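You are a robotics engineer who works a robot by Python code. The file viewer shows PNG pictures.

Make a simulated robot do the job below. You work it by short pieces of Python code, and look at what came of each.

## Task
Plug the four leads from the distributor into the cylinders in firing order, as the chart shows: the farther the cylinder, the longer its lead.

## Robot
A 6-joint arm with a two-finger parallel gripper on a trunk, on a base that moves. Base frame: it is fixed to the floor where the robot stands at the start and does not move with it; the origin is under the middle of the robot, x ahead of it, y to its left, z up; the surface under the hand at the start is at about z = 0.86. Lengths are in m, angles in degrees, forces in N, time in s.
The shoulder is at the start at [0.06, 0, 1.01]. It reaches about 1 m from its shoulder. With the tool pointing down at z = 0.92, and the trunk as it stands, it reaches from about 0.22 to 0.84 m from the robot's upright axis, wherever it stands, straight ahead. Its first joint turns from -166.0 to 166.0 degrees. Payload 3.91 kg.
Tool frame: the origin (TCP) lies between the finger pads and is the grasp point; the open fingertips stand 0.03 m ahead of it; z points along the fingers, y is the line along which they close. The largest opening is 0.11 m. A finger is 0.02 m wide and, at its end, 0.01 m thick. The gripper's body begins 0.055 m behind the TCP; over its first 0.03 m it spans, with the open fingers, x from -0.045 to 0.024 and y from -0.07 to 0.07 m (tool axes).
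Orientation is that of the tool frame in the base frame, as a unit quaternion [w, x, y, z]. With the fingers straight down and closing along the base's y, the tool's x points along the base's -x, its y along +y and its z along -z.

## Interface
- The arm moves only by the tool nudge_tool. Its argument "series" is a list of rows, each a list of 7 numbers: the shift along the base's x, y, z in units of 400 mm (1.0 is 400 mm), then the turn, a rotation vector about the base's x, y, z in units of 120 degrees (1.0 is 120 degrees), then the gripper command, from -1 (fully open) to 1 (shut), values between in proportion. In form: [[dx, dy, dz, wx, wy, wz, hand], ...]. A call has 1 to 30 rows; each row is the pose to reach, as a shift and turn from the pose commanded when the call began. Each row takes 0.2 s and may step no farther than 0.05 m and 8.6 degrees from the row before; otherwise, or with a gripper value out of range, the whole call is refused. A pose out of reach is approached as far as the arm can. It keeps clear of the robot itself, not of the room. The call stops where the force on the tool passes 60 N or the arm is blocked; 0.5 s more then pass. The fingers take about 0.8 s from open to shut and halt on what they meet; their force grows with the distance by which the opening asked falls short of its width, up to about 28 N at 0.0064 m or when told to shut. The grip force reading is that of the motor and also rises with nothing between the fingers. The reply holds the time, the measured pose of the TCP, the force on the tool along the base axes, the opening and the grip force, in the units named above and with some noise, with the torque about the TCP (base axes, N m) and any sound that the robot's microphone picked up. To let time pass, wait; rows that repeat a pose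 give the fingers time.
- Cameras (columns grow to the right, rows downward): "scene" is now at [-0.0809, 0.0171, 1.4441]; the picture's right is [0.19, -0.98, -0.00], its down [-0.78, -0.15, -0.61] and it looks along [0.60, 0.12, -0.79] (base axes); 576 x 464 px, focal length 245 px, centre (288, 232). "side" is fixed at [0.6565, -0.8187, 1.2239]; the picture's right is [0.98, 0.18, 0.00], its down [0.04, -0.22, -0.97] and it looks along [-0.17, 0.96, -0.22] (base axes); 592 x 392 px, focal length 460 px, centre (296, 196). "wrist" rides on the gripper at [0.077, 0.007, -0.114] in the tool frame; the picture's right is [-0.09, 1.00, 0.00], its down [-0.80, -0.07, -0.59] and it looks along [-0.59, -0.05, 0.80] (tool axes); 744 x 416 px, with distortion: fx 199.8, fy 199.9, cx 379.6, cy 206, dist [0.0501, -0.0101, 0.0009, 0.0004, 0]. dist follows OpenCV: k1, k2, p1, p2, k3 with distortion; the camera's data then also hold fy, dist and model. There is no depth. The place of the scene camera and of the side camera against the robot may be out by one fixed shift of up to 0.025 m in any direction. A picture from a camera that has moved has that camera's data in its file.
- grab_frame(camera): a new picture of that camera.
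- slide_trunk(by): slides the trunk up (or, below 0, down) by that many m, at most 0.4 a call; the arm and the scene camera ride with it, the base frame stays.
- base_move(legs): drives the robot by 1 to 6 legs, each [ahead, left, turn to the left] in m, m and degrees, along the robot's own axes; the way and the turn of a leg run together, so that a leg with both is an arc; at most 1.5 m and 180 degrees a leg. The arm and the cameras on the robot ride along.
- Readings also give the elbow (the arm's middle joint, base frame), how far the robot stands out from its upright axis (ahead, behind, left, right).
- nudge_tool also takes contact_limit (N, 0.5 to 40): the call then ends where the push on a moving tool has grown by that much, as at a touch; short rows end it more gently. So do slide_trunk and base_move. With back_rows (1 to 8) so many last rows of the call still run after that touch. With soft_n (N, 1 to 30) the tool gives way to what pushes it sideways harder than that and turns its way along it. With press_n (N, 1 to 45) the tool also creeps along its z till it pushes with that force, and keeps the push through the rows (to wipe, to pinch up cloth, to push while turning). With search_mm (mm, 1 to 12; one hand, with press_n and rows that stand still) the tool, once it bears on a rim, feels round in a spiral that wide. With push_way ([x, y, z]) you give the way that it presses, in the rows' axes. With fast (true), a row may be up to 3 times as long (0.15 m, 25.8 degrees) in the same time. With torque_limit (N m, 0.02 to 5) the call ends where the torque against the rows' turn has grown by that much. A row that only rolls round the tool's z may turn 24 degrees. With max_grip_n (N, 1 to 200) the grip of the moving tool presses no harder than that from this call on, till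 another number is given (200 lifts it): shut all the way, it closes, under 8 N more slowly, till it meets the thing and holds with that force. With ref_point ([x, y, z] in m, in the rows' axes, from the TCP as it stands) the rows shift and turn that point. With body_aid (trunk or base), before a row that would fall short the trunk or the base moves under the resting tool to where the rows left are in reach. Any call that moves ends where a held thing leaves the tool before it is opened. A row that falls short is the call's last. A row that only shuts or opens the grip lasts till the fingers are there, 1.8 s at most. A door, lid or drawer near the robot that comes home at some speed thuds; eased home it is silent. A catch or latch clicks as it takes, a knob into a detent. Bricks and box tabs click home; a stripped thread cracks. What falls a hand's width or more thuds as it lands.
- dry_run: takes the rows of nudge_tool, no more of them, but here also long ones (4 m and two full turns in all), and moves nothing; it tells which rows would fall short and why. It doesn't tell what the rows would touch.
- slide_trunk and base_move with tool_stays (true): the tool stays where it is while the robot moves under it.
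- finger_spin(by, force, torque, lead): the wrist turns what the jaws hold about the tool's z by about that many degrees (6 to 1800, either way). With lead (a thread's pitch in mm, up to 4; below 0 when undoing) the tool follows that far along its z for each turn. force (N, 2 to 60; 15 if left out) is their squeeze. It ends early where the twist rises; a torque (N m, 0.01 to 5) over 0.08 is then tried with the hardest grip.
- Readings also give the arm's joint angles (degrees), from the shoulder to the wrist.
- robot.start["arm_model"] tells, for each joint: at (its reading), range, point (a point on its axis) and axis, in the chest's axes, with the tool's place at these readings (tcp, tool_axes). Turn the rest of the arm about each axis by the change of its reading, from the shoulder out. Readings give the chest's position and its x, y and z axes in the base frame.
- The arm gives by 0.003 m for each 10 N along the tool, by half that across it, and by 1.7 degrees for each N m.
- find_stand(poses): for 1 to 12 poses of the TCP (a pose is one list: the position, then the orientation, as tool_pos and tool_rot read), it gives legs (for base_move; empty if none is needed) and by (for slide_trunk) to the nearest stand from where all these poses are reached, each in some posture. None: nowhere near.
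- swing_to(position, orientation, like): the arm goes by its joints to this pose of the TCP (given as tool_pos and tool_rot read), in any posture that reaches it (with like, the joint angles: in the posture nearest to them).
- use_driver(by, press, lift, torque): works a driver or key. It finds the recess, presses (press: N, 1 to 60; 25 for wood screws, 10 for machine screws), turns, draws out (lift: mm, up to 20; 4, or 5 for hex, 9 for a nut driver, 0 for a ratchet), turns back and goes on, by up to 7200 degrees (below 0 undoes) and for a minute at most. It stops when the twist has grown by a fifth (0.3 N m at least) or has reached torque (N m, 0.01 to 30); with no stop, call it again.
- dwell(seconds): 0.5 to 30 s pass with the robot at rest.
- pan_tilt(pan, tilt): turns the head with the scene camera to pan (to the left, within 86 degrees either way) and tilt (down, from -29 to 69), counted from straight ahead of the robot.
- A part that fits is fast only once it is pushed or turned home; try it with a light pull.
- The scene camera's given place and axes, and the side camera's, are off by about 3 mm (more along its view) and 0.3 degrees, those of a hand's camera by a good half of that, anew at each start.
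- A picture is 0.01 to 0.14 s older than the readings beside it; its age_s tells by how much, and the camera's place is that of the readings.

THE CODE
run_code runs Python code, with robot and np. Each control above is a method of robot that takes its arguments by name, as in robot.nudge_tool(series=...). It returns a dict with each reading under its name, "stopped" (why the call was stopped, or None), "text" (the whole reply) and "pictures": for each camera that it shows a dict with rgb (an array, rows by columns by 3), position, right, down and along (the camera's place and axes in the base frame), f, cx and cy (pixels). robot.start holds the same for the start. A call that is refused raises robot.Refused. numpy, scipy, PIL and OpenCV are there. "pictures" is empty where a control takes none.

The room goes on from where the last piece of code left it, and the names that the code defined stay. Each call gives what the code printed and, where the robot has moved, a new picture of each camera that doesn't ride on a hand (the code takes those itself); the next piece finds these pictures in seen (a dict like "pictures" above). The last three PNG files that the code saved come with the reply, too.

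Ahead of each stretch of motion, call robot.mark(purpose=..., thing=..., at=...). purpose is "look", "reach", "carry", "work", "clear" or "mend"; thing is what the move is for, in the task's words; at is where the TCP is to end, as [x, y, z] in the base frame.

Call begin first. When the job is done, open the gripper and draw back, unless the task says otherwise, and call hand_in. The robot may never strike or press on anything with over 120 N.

Request:
begin()

```text
The code runs in /workdir/runs/start0.
time: 0.0
tool_pos: [0.4556, -0.0943, 1.1671]
tool_rot: [0.0, -0.002, 1.0, 0.001]
contact_force: [1.1, 0.6, -0.3]
ft_torque: [0.01, 0.03, -0.02]
finger_gap: 0.1099
gripper_force: 0.1
joint angles: [4.2, 12.4, 0.0, 80.3, 0.0, 87.3, -4.3]
elbow: [0.107, -0.0038, 1.4406]
trunk travel left (down, up): [-0.425, 0.115]
robot x, y, heading: [-0.001, 0.0002, 0.0]
stands out: [0.501, 0.28, 0.28, 0.28]
chest position: [0.0002, -0.0007, 1.0104]
chest axes: [[1.0, 0.0, -0.0005], [0.0, 1.0, 0.0002], [0.0005, -0.0002, 1.0]]
head pan, tilt: [11.1, 52.4]
at 0 s; pictures: scene, side
```

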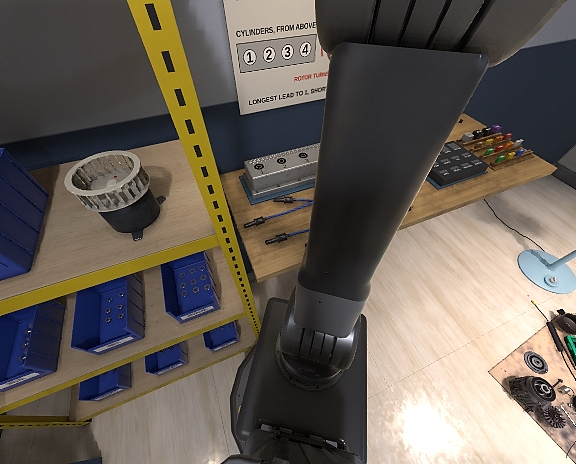

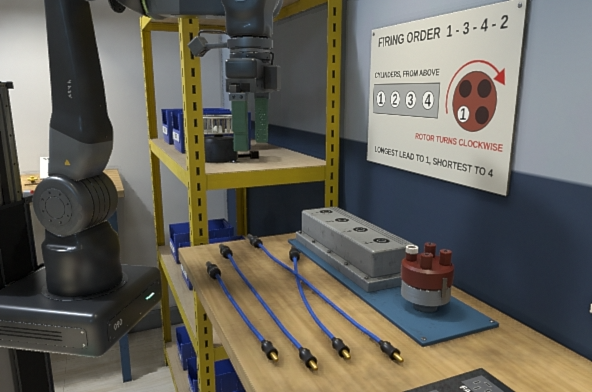

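```python
from PIL import Image
import json
print(robot.start.keys())
print(robot.start['arm_model'])
P={}
for c in ['scene','side','wrist']:
    r=robot.grab_frame(camera=c)
    p=r['pictures'][c]; P[c]=p
    print(c,{k:v for k,v in p.items() if k!='rgb'})
    im=Image.fromarray(p['rgb']); 
    im.resize((im.width*2,im.height*2),Image.LANCZOS).save(f'{c}.png')
print(r['text'])
```

```text
dict_keys(['stopped', 'text', 'time', 'tool_pos', 'tool_rot', 'contact_force', 'ft_torque', 'finger_gap', 'gripper_force', 'joint angles', 'elbow', 'trunk travel left (down, up)', 'robot x, y, heading', 'stands out', 'chest position', 'chest axes', 'head pan, tilt', 'pictures', 'arm_model'])
{'at': [4.25, 12.4, 0.0, 80.31, 0.02, 87.28, -4.32], 'range': [[-164.0, 164.0], [-84.0, 118.0], [0.0, 0.0], [2.0, 152.0], [-164.0, 164.0], [-115.0, 115.0], [-172.0, 172.0]], 'point': [[0.0596, 0.0001, -0.1798], [0.0595, 0.0002, 0.0002], [0.087, -0.0019, 0.1262], [0.1026, -0.003, 0.4309], [0.2151, -0.0114, 0.3755], [0.4541, -0.0944, 0.3641], [0.4542, -0.0944, 0.2941]], 'axis': [[0.0005, -0.0002, -1.0], [0.0741, 0.9973, -0.0001], [0.0, 0.0, 0.0], [0.0741, 0.9973, -0.0001], [0.9962, -0.074, -0.0468], [0.0741, 0.9973, 0.0002], [0.0007, 0.0001, -1.0]], 'slides': [False, False, False, False, False, False, False], 'tcp': [0.4543, -0.0944, 0.1591], 'tool_axes': [[-1.0, -0.0012, -0.0007], [-0.0012, 1.0, 0.0001], [0.0007, 0.0001, -1.0]]}
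scene {'position': array([-0.0809,  0.0171,  1.4441]), 'right': array([ 1.923e-01, -9.813e-01, -3.000e-04]), 'down': array([-0.7775, -0.1522, -0.6103]), 'along': array([ 0.5988,  0.1175, -0.7922]), 'f': 245.1, 'cx': 288.0, 'cy': 232.0, 'age_s': 0.028}
side {'position': array([ 0.6565, -0.8187,  1.2239]), 'right': array([0.9838, 0.1793, 0.    ]), 'down': array([ 0.0398, -0.2184, -0.975 ]), 'along': array([-0.1749,  0.9592, -0.222 ]), 'f': 460.4, 'cx': 296.0, 'cy': 196.0, 'age_s': 0.042}
wrist {'position': array([ 0.3772, -0.0894,  1.2848]), 'right': array([8.720e-02, 9.962e-01, 1.000e-04]), 'down': array([ 0.8019, -0.0703,  0.5934]), 'along': array([ 0.5912, -0.0517, -0.8049]), 'f': 199.8, 'cx': 379.6, 'cy': 206.0, 'fy': 199.9, 'dist': array([ 0.0501, -0.0101,  0.0009,  0.0004,  0.    ]), 'model': 'radial', 'age_s': 0.038}
taken
at 0 s; pictures: scene.png, side.png, wrist.png
```

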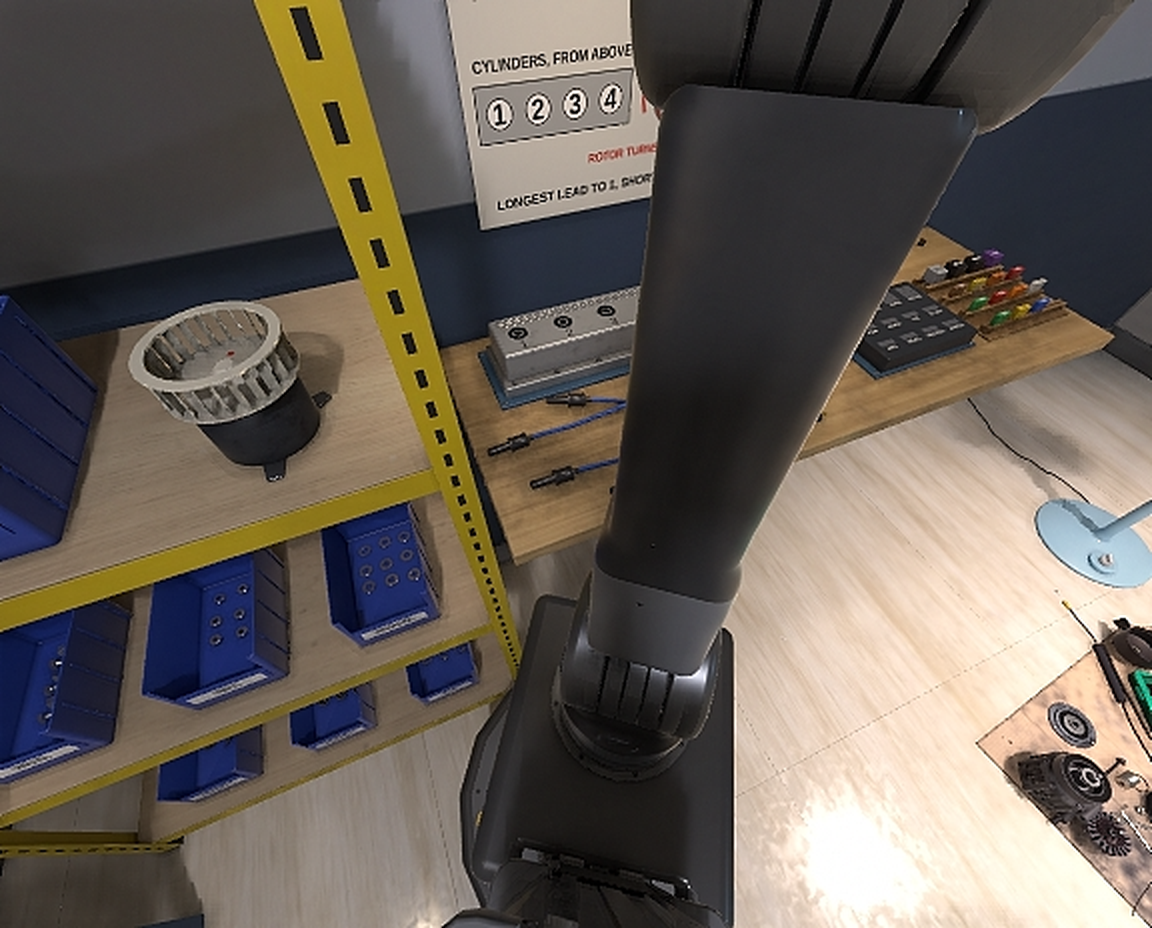

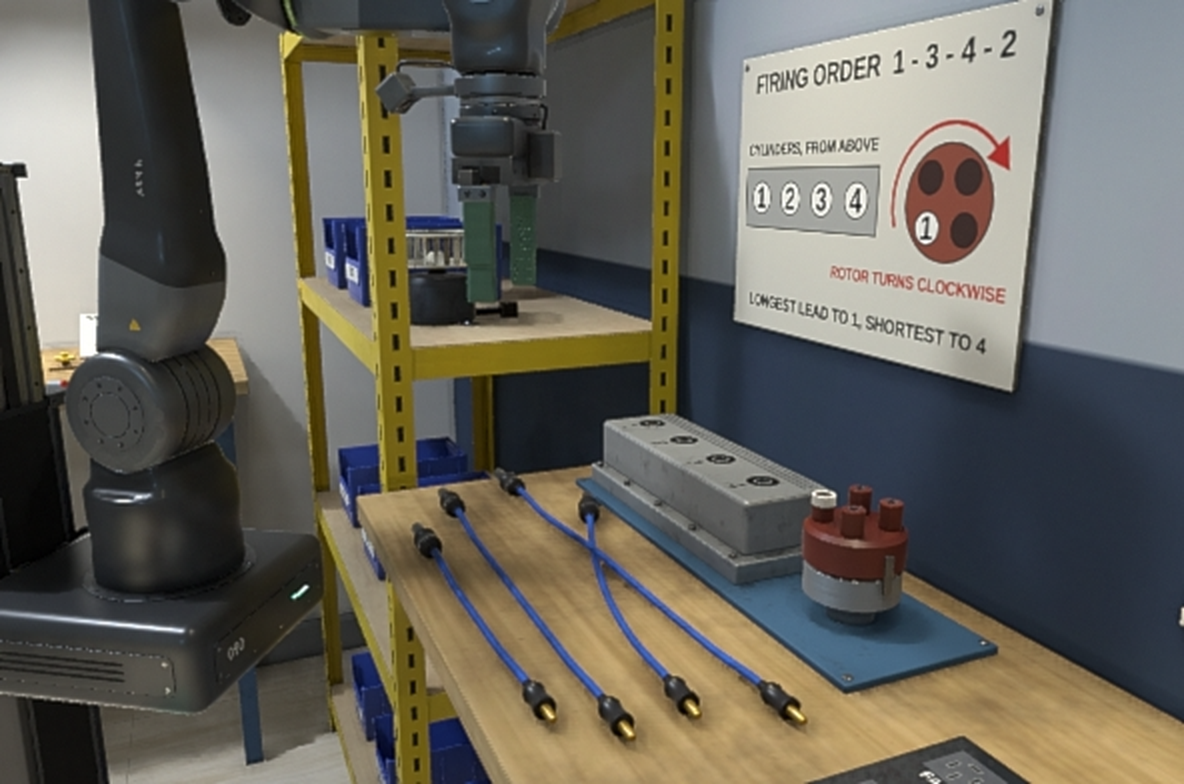

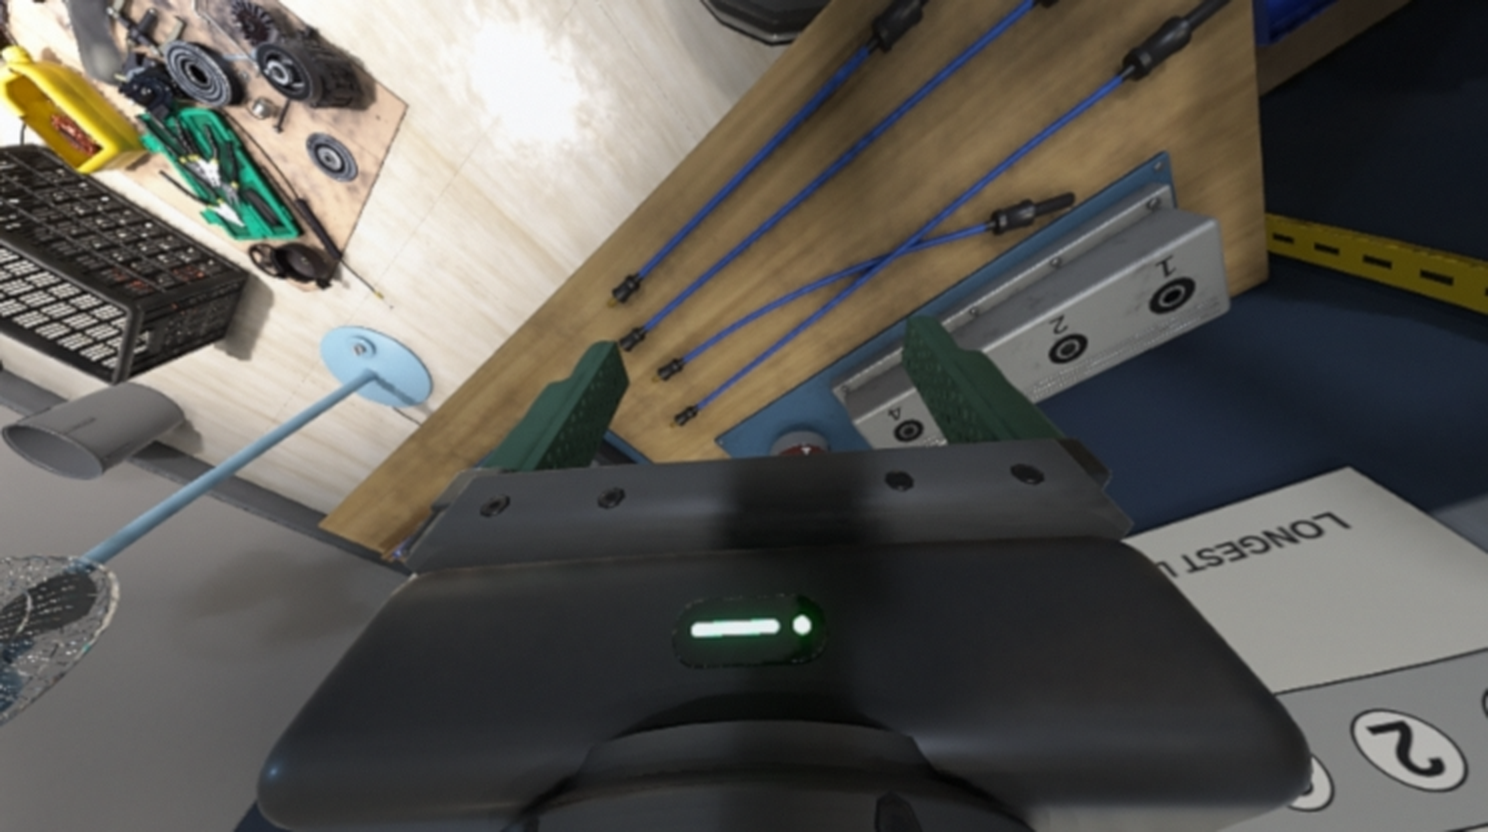

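```python
import cv2
def grab(c,n=4):
    ims=[]
    for i in range(n):
        r=robot.grab_frame(camera=c); p=r['pictures'][c]; ims.append(p['rgb'].astype(np.float32))
    p=dict(p); p['rgb']=np.clip(np.mean(ims,0),0,255).astype(np.uint8)
    return p
def crop(p,x0,y0,x1,y1,s,name,grid=True,step=None,marks=None,gamma=1.0):
    from PIL import ImageDraw
    a=p['rgb'][y0:y1,x0:x1]
    if gamma!=1.0: a=(255*(a/255.)**gamma).astype(np.uint8)
    im=Image.fromarray(a).resize(((x1-x0)*s,(y1-y0)*s),Image.BICUBIC)
    d=ImageDraw.Draw(im)
    if grid:
        step=step or (10 if (x1-x0)<=200 else 20)
        for x in range((x0//step+1)*step,x1,step):
            X=(x-x0+0.5)*s; d.line([(X,0),(X,8)],fill=(255,255,0)); d.text((X-8,9),str(x),fill=(255,255,0))
        for y in range((y0//step+1)*step,y1,step):
            Y=(y-y0+0.5)*s; d.line([(0,Y),(8,Y)],fill=(255,255,0)); d.text((10,Y-5),str(y),fill=(255,255,0))
        for x in range((x0//step+1)*step,x1,step):
            for y in range((y0//step+1)*step,y1,step):
                X=(x-x0+0.5)*s;Y=(y-y0+0.5)*s; d.ellipse([X-1,Y-1,X+1,Y+1],fill=(0,255,255))
    if marks is not None:
        for m in marks:
            X=(m[0]-x0+0.5)*s;Y=(m[1]-y0+0.5)*s
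            d.line([(X-5,Y),(X+5,Y)],fill=(255,0,255)); d.line([(X,Y-5),(X,Y+5)],fill=(255,0,255))
    im.save(name)
P0={c:grab(c,8) for c in ['scene','side','wrist']}
crop(P0['side'],290,195,470,335,8,'a.png')
crop(P0['side'],190,220,420,385,6,'b.png',step=10)
crop(P0['wrist'],290,0,640,240,4,'c.png')
```

```text
at 0 s; pictures: a.png, b.png, c.png
```

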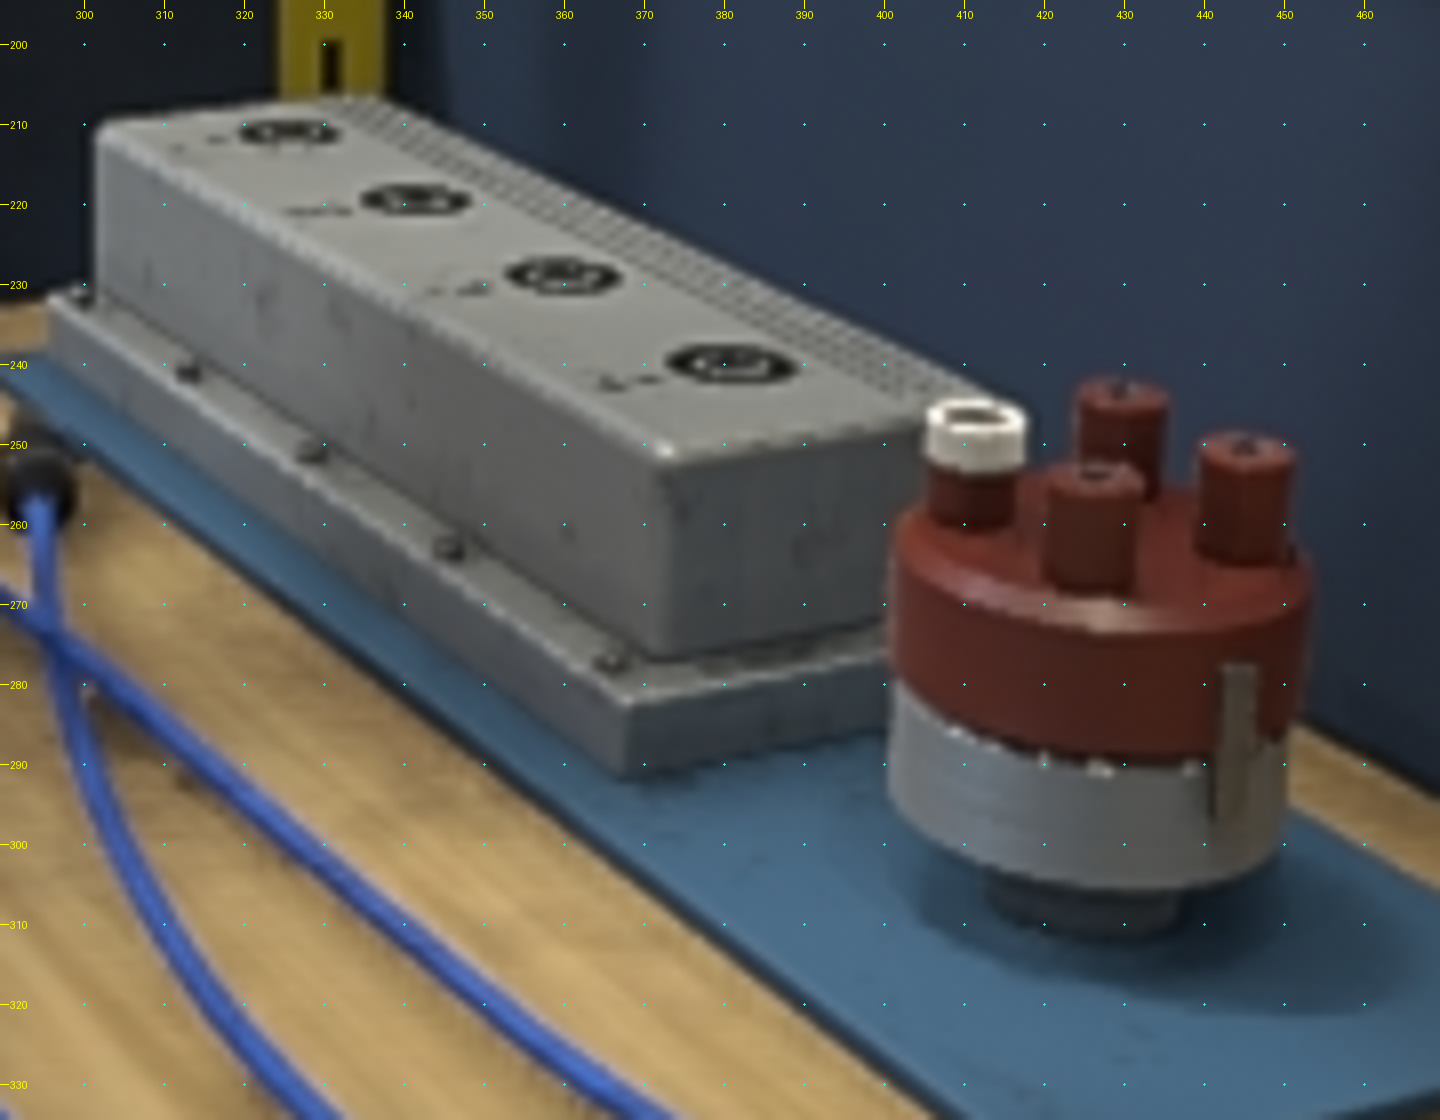

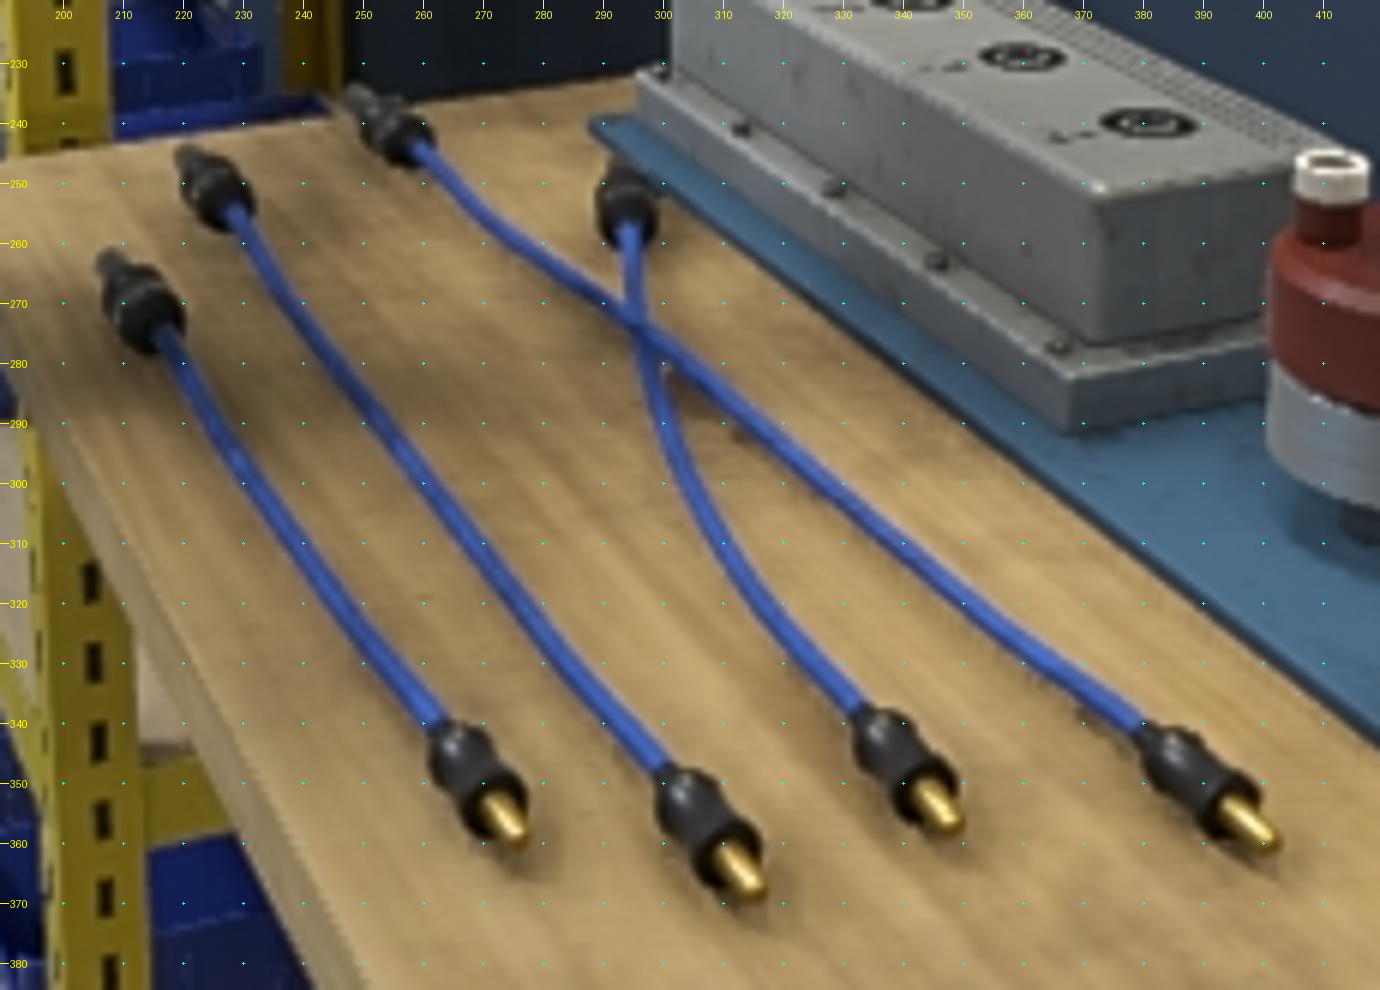

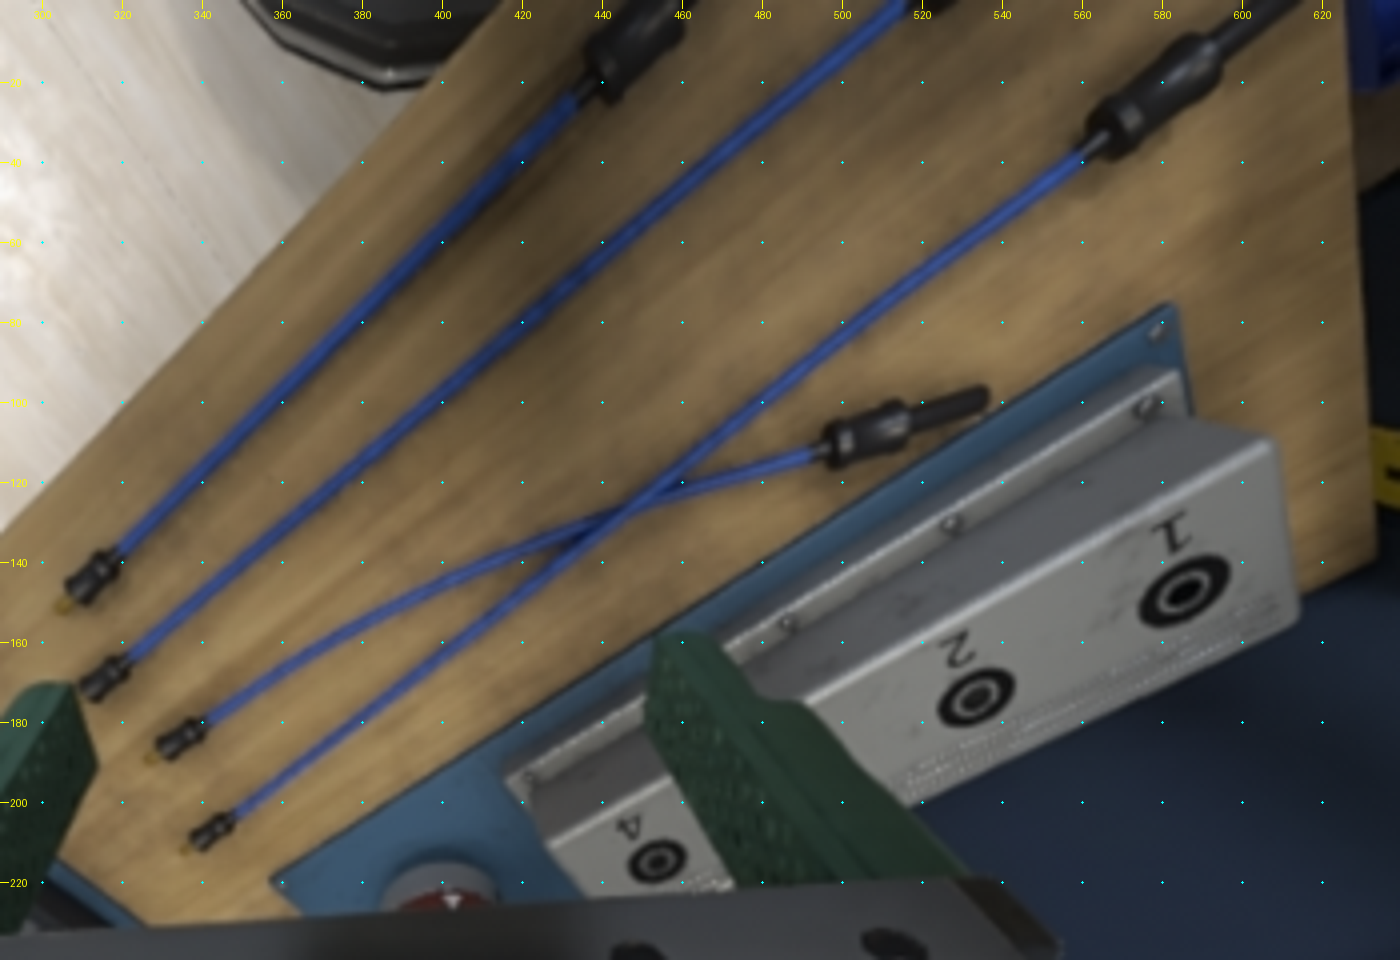

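```python
from scipy.spatial.transform import Rotation as Rot
from scipy.optimize import least_squares
np.set_printoptions(precision=4,suppress=True,linewidth=160)
def camR(p):
    M=np.array([p['right'],p['down'],p['along']],float)
    U,S,Vt=np.linalg.svd(M); return U@Vt
def Kof(p): return np.array([[p['f'],0,p['cx']],[0,p.get('fy',p['f']),p['cy']],[0,0,1.]])
def ray(p,uv):
    d=p.get('dist',np.zeros(5))
    n=cv2.undistortPointsIter(np.array([[uv]],float),Kof(p),np.array(d,float),None,None,(3,100,1e-9))[0,0]
    v=camR(p).T@np.array([n[0],n[1],1.]); return v/np.linalg.norm(v)
def proj(p,X):
    X=np.atleast_2d(np.array(X,float))
    Xc=(X-p['position'])@camR(p).T
    uv,_=cv2.projectPoints(Xc,np.zeros(3),np.zeros(3),Kof(p),np.array(p.get('dist',np.zeros(5)),float))
    uv=uv[:,0]
    return uv[0] if len(uv)==1 else uv
def onz(p,uv,z):
    r=ray(p,uv); return p['position']+r*(z-p['position'][2])/r[2]
def tri(obs):
    A=np.zeros((3,3));b=np.zeros(3)
    for p,uv in obs:
        r=ray(p,uv);M=np.eye(3)-np.outer(r,r);A+=M;b+=M@p['position']
    X=np.linalg.solve(A,b)
    return X,[np.round(proj(p,X)-uv,1) for p,uv in obs]
S,W,C=P0['side'],P0['wrist'],P0['scene']
crop(C,215,130,345,290,8,'a.png')
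crop(W,400,60,640,240,6,'b.png',step=10)
crop(W,290,120,420,235,10,'c.png')
for n,o in {'c1':[(S,(325.6,211.0)),(W,(585.5,147.3))],'c2':[(S,(341.4,219.5)),(W,(533.6,173.8))],'c4':[(S,(380.8,240)),(W,(453.7,214.8))],
  'tipA':[(S,(275.5,358)),(W,(304,151.5))],'tipD':[(S,(401,359.5)),(W,(335,212.5))]}.items():
    print(n,tri(o))
```

```text
c1 (array([0.5349, 0.2444, 0.9441]), [array([ 0.1, -0. ]), array([-0. , -0.1])])
c2 (array([0.5784, 0.1792, 0.9433]), [array([ 0.1, -0.1]), array([-0.1, -0.2])])
c4 (array([0.6657, 0.0474, 0.943 ]), [array([ 0.1, -0.1]), array([-0. , -0.1])])
tipA (array([ 0.5262, -0.2654,  0.866 ]), [array([-0.5,  0.1]), array([0.2, 0.3])])
tipD (array([ 0.6965, -0.2367,  0.8653]), [array([-0.1,  0.1]), array([0. , 0.1])])
at 0 s; pictures: a.png, b.png, c.png
```

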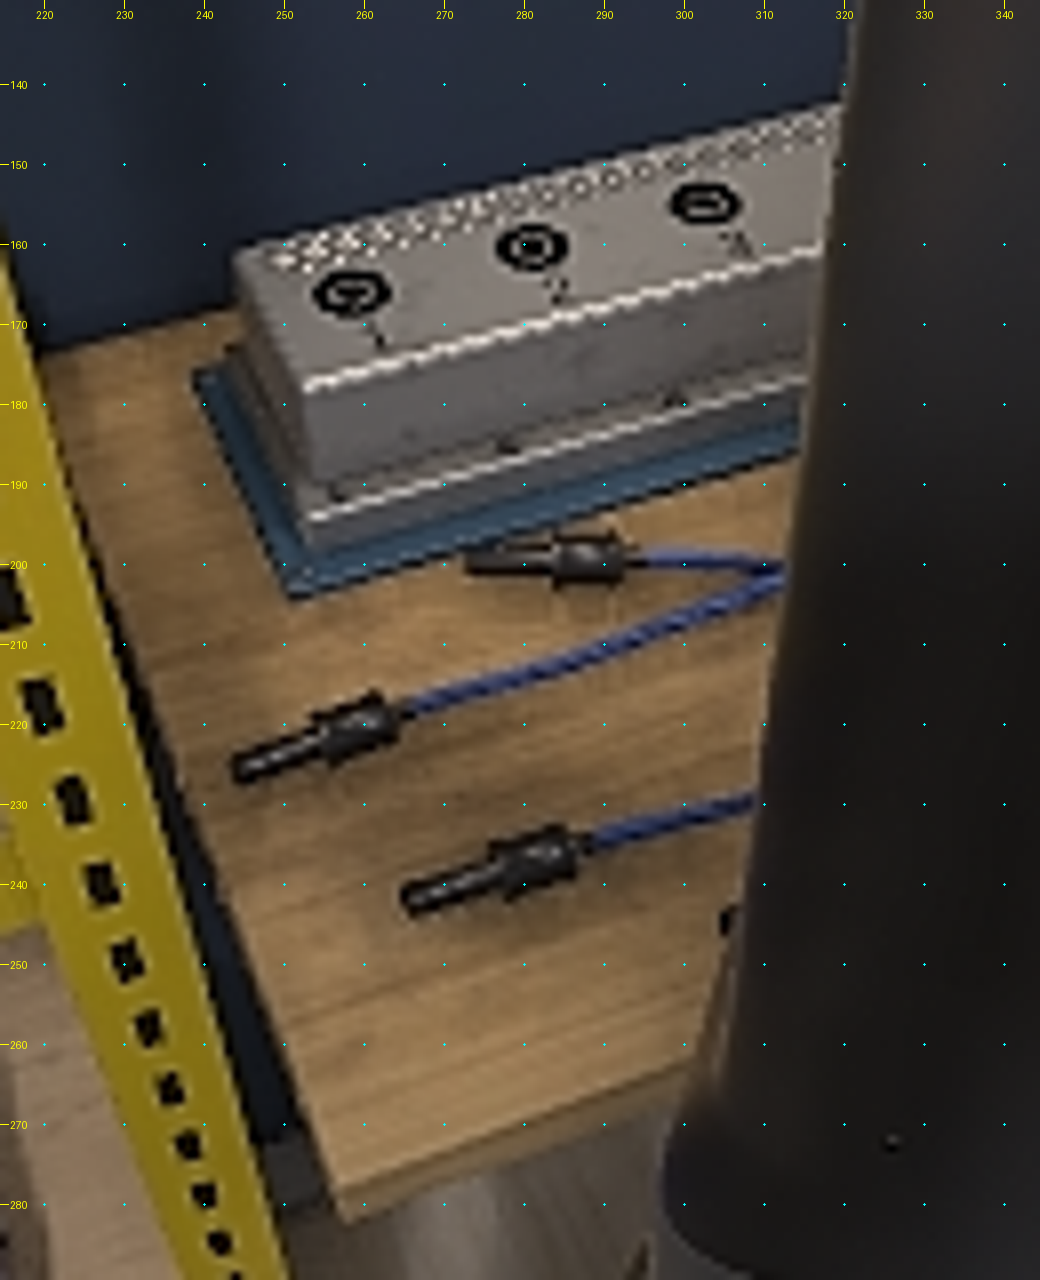

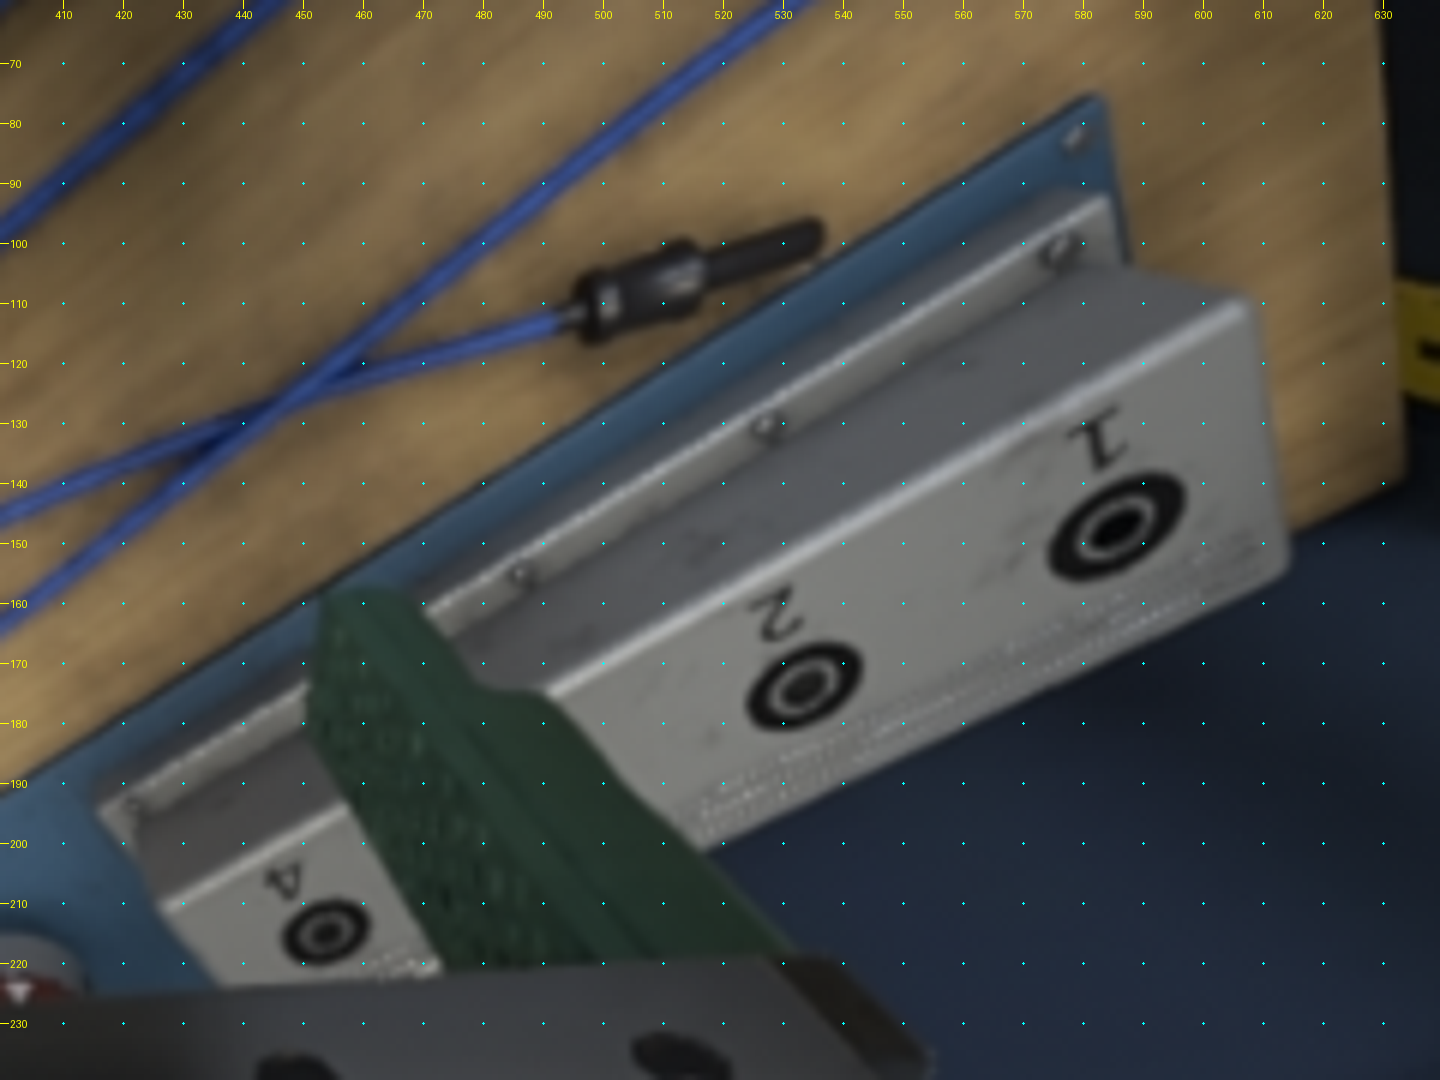

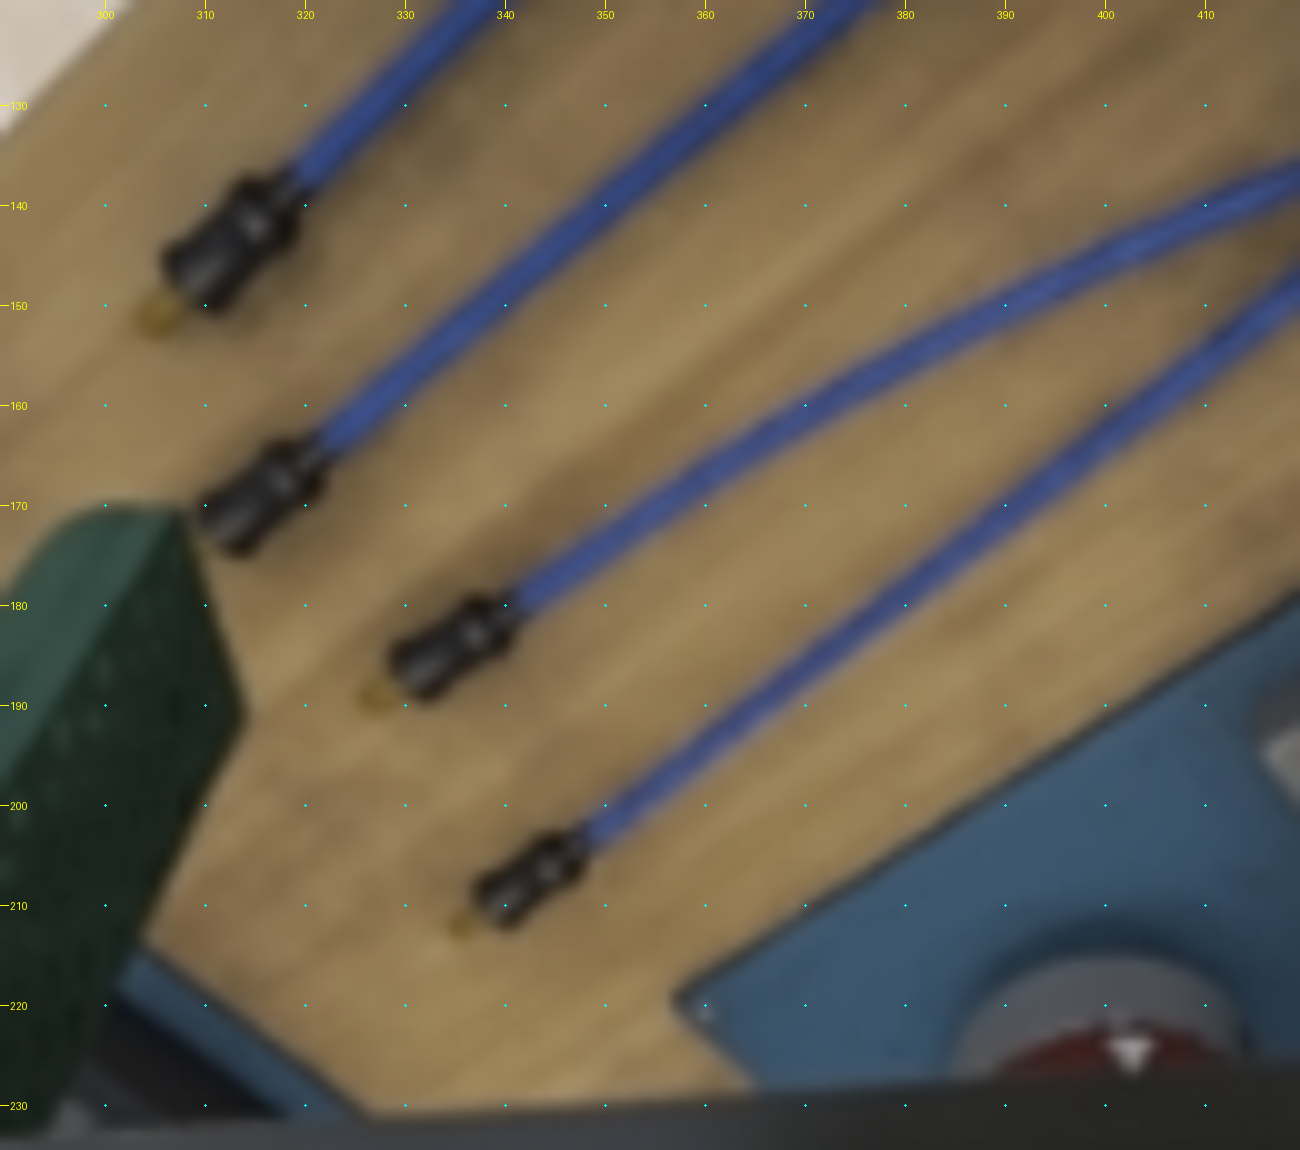

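```python
print('scene check',proj(C,[[0.5349,0.2444,0.9441],[0.5784,0.1792,0.9433]]),'seen (258.4,166) (281,160.4)')
u=np.array([0.6657-0.5349,0.0474-0.2444,0]);u/=np.linalg.norm(u);v=np.array([-u[1],u[0],0]);print(u,v,np.degrees(np.arctan2(u[1],u[0])))
def uv(X): return np.array([X@u,X@v,X[2]])
leadsS={'A':[(263,340.5),(250,325),(240,312),(230,297),(222,284),(216.5,274)],
'B':[(300,348),(285,332),(270,312),(255,292),(240,271),(228.5,255)],
'C':[(333,338.5),(320,325),(310,311),(302,295),(296,275),(294,258)],
'D':[(380,341.5),(360,328.5),(340,312),(320,294),(300,277),(280,263),(270,255),(259,244)]}
for k,l in leadsS.items():
    X=np.array([onz(S,q,0.865) for q in l]); print(k,np.linalg.norm(np.diff(X,axis=0),axis=1).sum(),X[0],X[-1])
leadsW={'A':[(319.5,138),(360,97),(400,59),(433,24)],'B':[(322,164),(380,112),(440,62),(516,0)],'C':[(341,180.5),(370,161),(400,145),(440,129),(492,113)],'D':[(348.5,203),(400,165),(450,124),(500,84),(561,38)]}
for k,l in leadsW.items():
    X=np.array([onz(W,q,0.865) for q in l]); print(k,np.linalg.norm(np.diff(X,axis=0),axis=1).sum(),X[0],X[-1])
print('boot C')
for q in [(492,113),(496,111.5),(516,105),(537,98),(497,104.5),(500,117),(513,99),(516,111),(525,99),(527,105.5)]:
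    print(q,onz(W,q,0.871))
print('pin A')
for q in [(319.5,138),(317.5,140),(308,148.5),(303.5,152.5),(314,137),(319.5,143),(305.7,145.5),(311.5,151)]:
    print(q,onz(W,q,0.869))
for q in [(411.3,246.2),(429.8,243.3),(445.2,250.2),(426.2,253.6)]:
    for z in [0.95,0.96,0.97]:
        print(q,z,onz(S,q,z),uv(onz(S,q,z)))
print(uv(np.array([0.5349,0.2444,0.9441])),uv(np.array([0.6657,0.0474,0.943])))
print('plate corner',tri([(S,(423.5,344.5)),(W,(356.7,219.3))]))
print('plate corner2',tri([(S,(287.5,239.3)),(W,(582.5,74.5))]))
crop(S,340,230,520,390,7,'a.png')
crop(S,365,10,530,205,6,'b.png',grid=False)
```

```text
scene check [[255.6383 167.526 ]
 [278.2735 161.9605]] seen (258.4,166) (281,160.4)
[ 0.5531 -0.8331  0.    ] [0.8331 0.5531 0.    ] -56.41745433609705
A 0.2771303404322419 [ 0.4982 -0.222   0.865 ] [0.3432 0.0074 0.865 ]
B 0.4153277146757324 [ 0.5554 -0.2323  0.865 ] [0.3317 0.1174 0.865 ]
C 0.34674113213415364 [ 0.5993 -0.1979  0.865 ] [0.48  0.125 0.865]
D 0.4920865933840951 [ 0.6681 -0.1939  0.865 ] [0.3795 0.2037 0.865 ]
A 0.26802148090134537 [ 0.5003 -0.2252  0.865 ] [ 0.3478 -0.0048  0.865 ]
B 0.41239269141654766 [ 0.5573 -0.2352  0.865 ] [0.3346 0.1117 0.865 ]
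C 0.3420261466254821 [ 0.6024 -0.2013  0.865 ] [0.4842 0.1168 0.865 ]
D 0.4825148973166609 [ 0.6689 -0.1954  0.865 ] [0.3849 0.1945 0.865 ]
boot C
(492, 113) [0.4826 0.1139 0.871 ]
(496, 111.5) [0.4808 0.1206 0.871 ]
(516, 105) [0.4734 0.1534 0.871 ]
(537, 98) [0.4657 0.1863 0.871 ]
(497, 104.5) [0.4689 0.1192 0.871 ]
(500, 117) [0.4914 0.1306 0.871 ]
(513, 99) [0.4628 0.145  0.871 ]
(516, 111) [0.4838 0.1567 0.871 ]
(525, 99) [0.465 0.166 0.871]
(527, 105.5) [0.4763 0.1733 0.871 ]
pin A
(319.5, 138) [ 0.4991 -0.2239  0.869 ]
(317.5, 140) [ 0.5027 -0.2291  0.869 ]
(308, 148.5) [ 0.5187 -0.2539  0.869 ]
(303.5, 152.5) [ 0.5265 -0.2661  0.869 ]
(314, 137) [ 0.4962 -0.2345  0.869 ]
(319.5, 143) [ 0.5092 -0.2267  0.869 ]
(305.7, 145.5) [ 0.512  -0.2567  0.869 ]
(311.5, 151) [ 0.5246 -0.2482  0.869 ]
(411.3, 246.2) 0.95 [ 0.7198 -0.0009  0.95  ] [0.3989 0.5992 0.95  ]
(411.3, 246.2) 0.96 [ 0.7175 -0.0307  0.96  ] [0.4225 0.5807 0.96  ]
(411.3, 246.2) 0.97 [ 0.7152 -0.0606  0.97  ] [0.4461 0.5623 0.97  ]
(429.8, 243.3) 0.95 [0.7544 0.022  0.95  ] [0.3989 0.6406 0.95  ]
(429.8, 243.3) 0.96 [ 0.7508 -0.0087  0.96  ] [0.4225 0.6207 0.96  ]
(429.8, 243.3) 0.97 [ 0.7472 -0.0394  0.97  ] [0.4461 0.6007 0.97  ]
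(445.2, 250.2) 0.95 [ 0.7774 -0.0122  0.95  ] [0.4402 0.6409 0.95  ]
(445.2, 250.2) 0.96 [ 0.773  -0.0417  0.96  ] [0.4623 0.6209 0.96  ]
(445.2, 250.2) 0.97 [ 0.7685 -0.0711  0.97  ] [0.4844 0.6009 0.97  ]
(426.2, 253.6) 0.95 [ 0.7428 -0.0363  0.95  ] [0.4411 0.5987 0.95  ]
(426.2, 253.6) 0.96 [ 0.7396 -0.0649  0.96  ] [0.4631 0.5803 0.96  ]
(426.2, 253.6) 0.97 [ 0.7365 -0.0934  0.97  ] [0.4852 0.5619 0.97  ]
[0.0923 0.5808 0.9441] [0.3287 0.5808 0.943 ]
plate corner (array([ 0.7304, -0.1838,  0.8602]), [array([-0.6,  0.4]), array([0.1, 0.4])])
plate corner2 (array([0.4391, 0.2526, 0.8643]), [array([-0.2,  0.1]), array([0.1, 0.4])])
at 0 s; pictures: a.png, b.png
```

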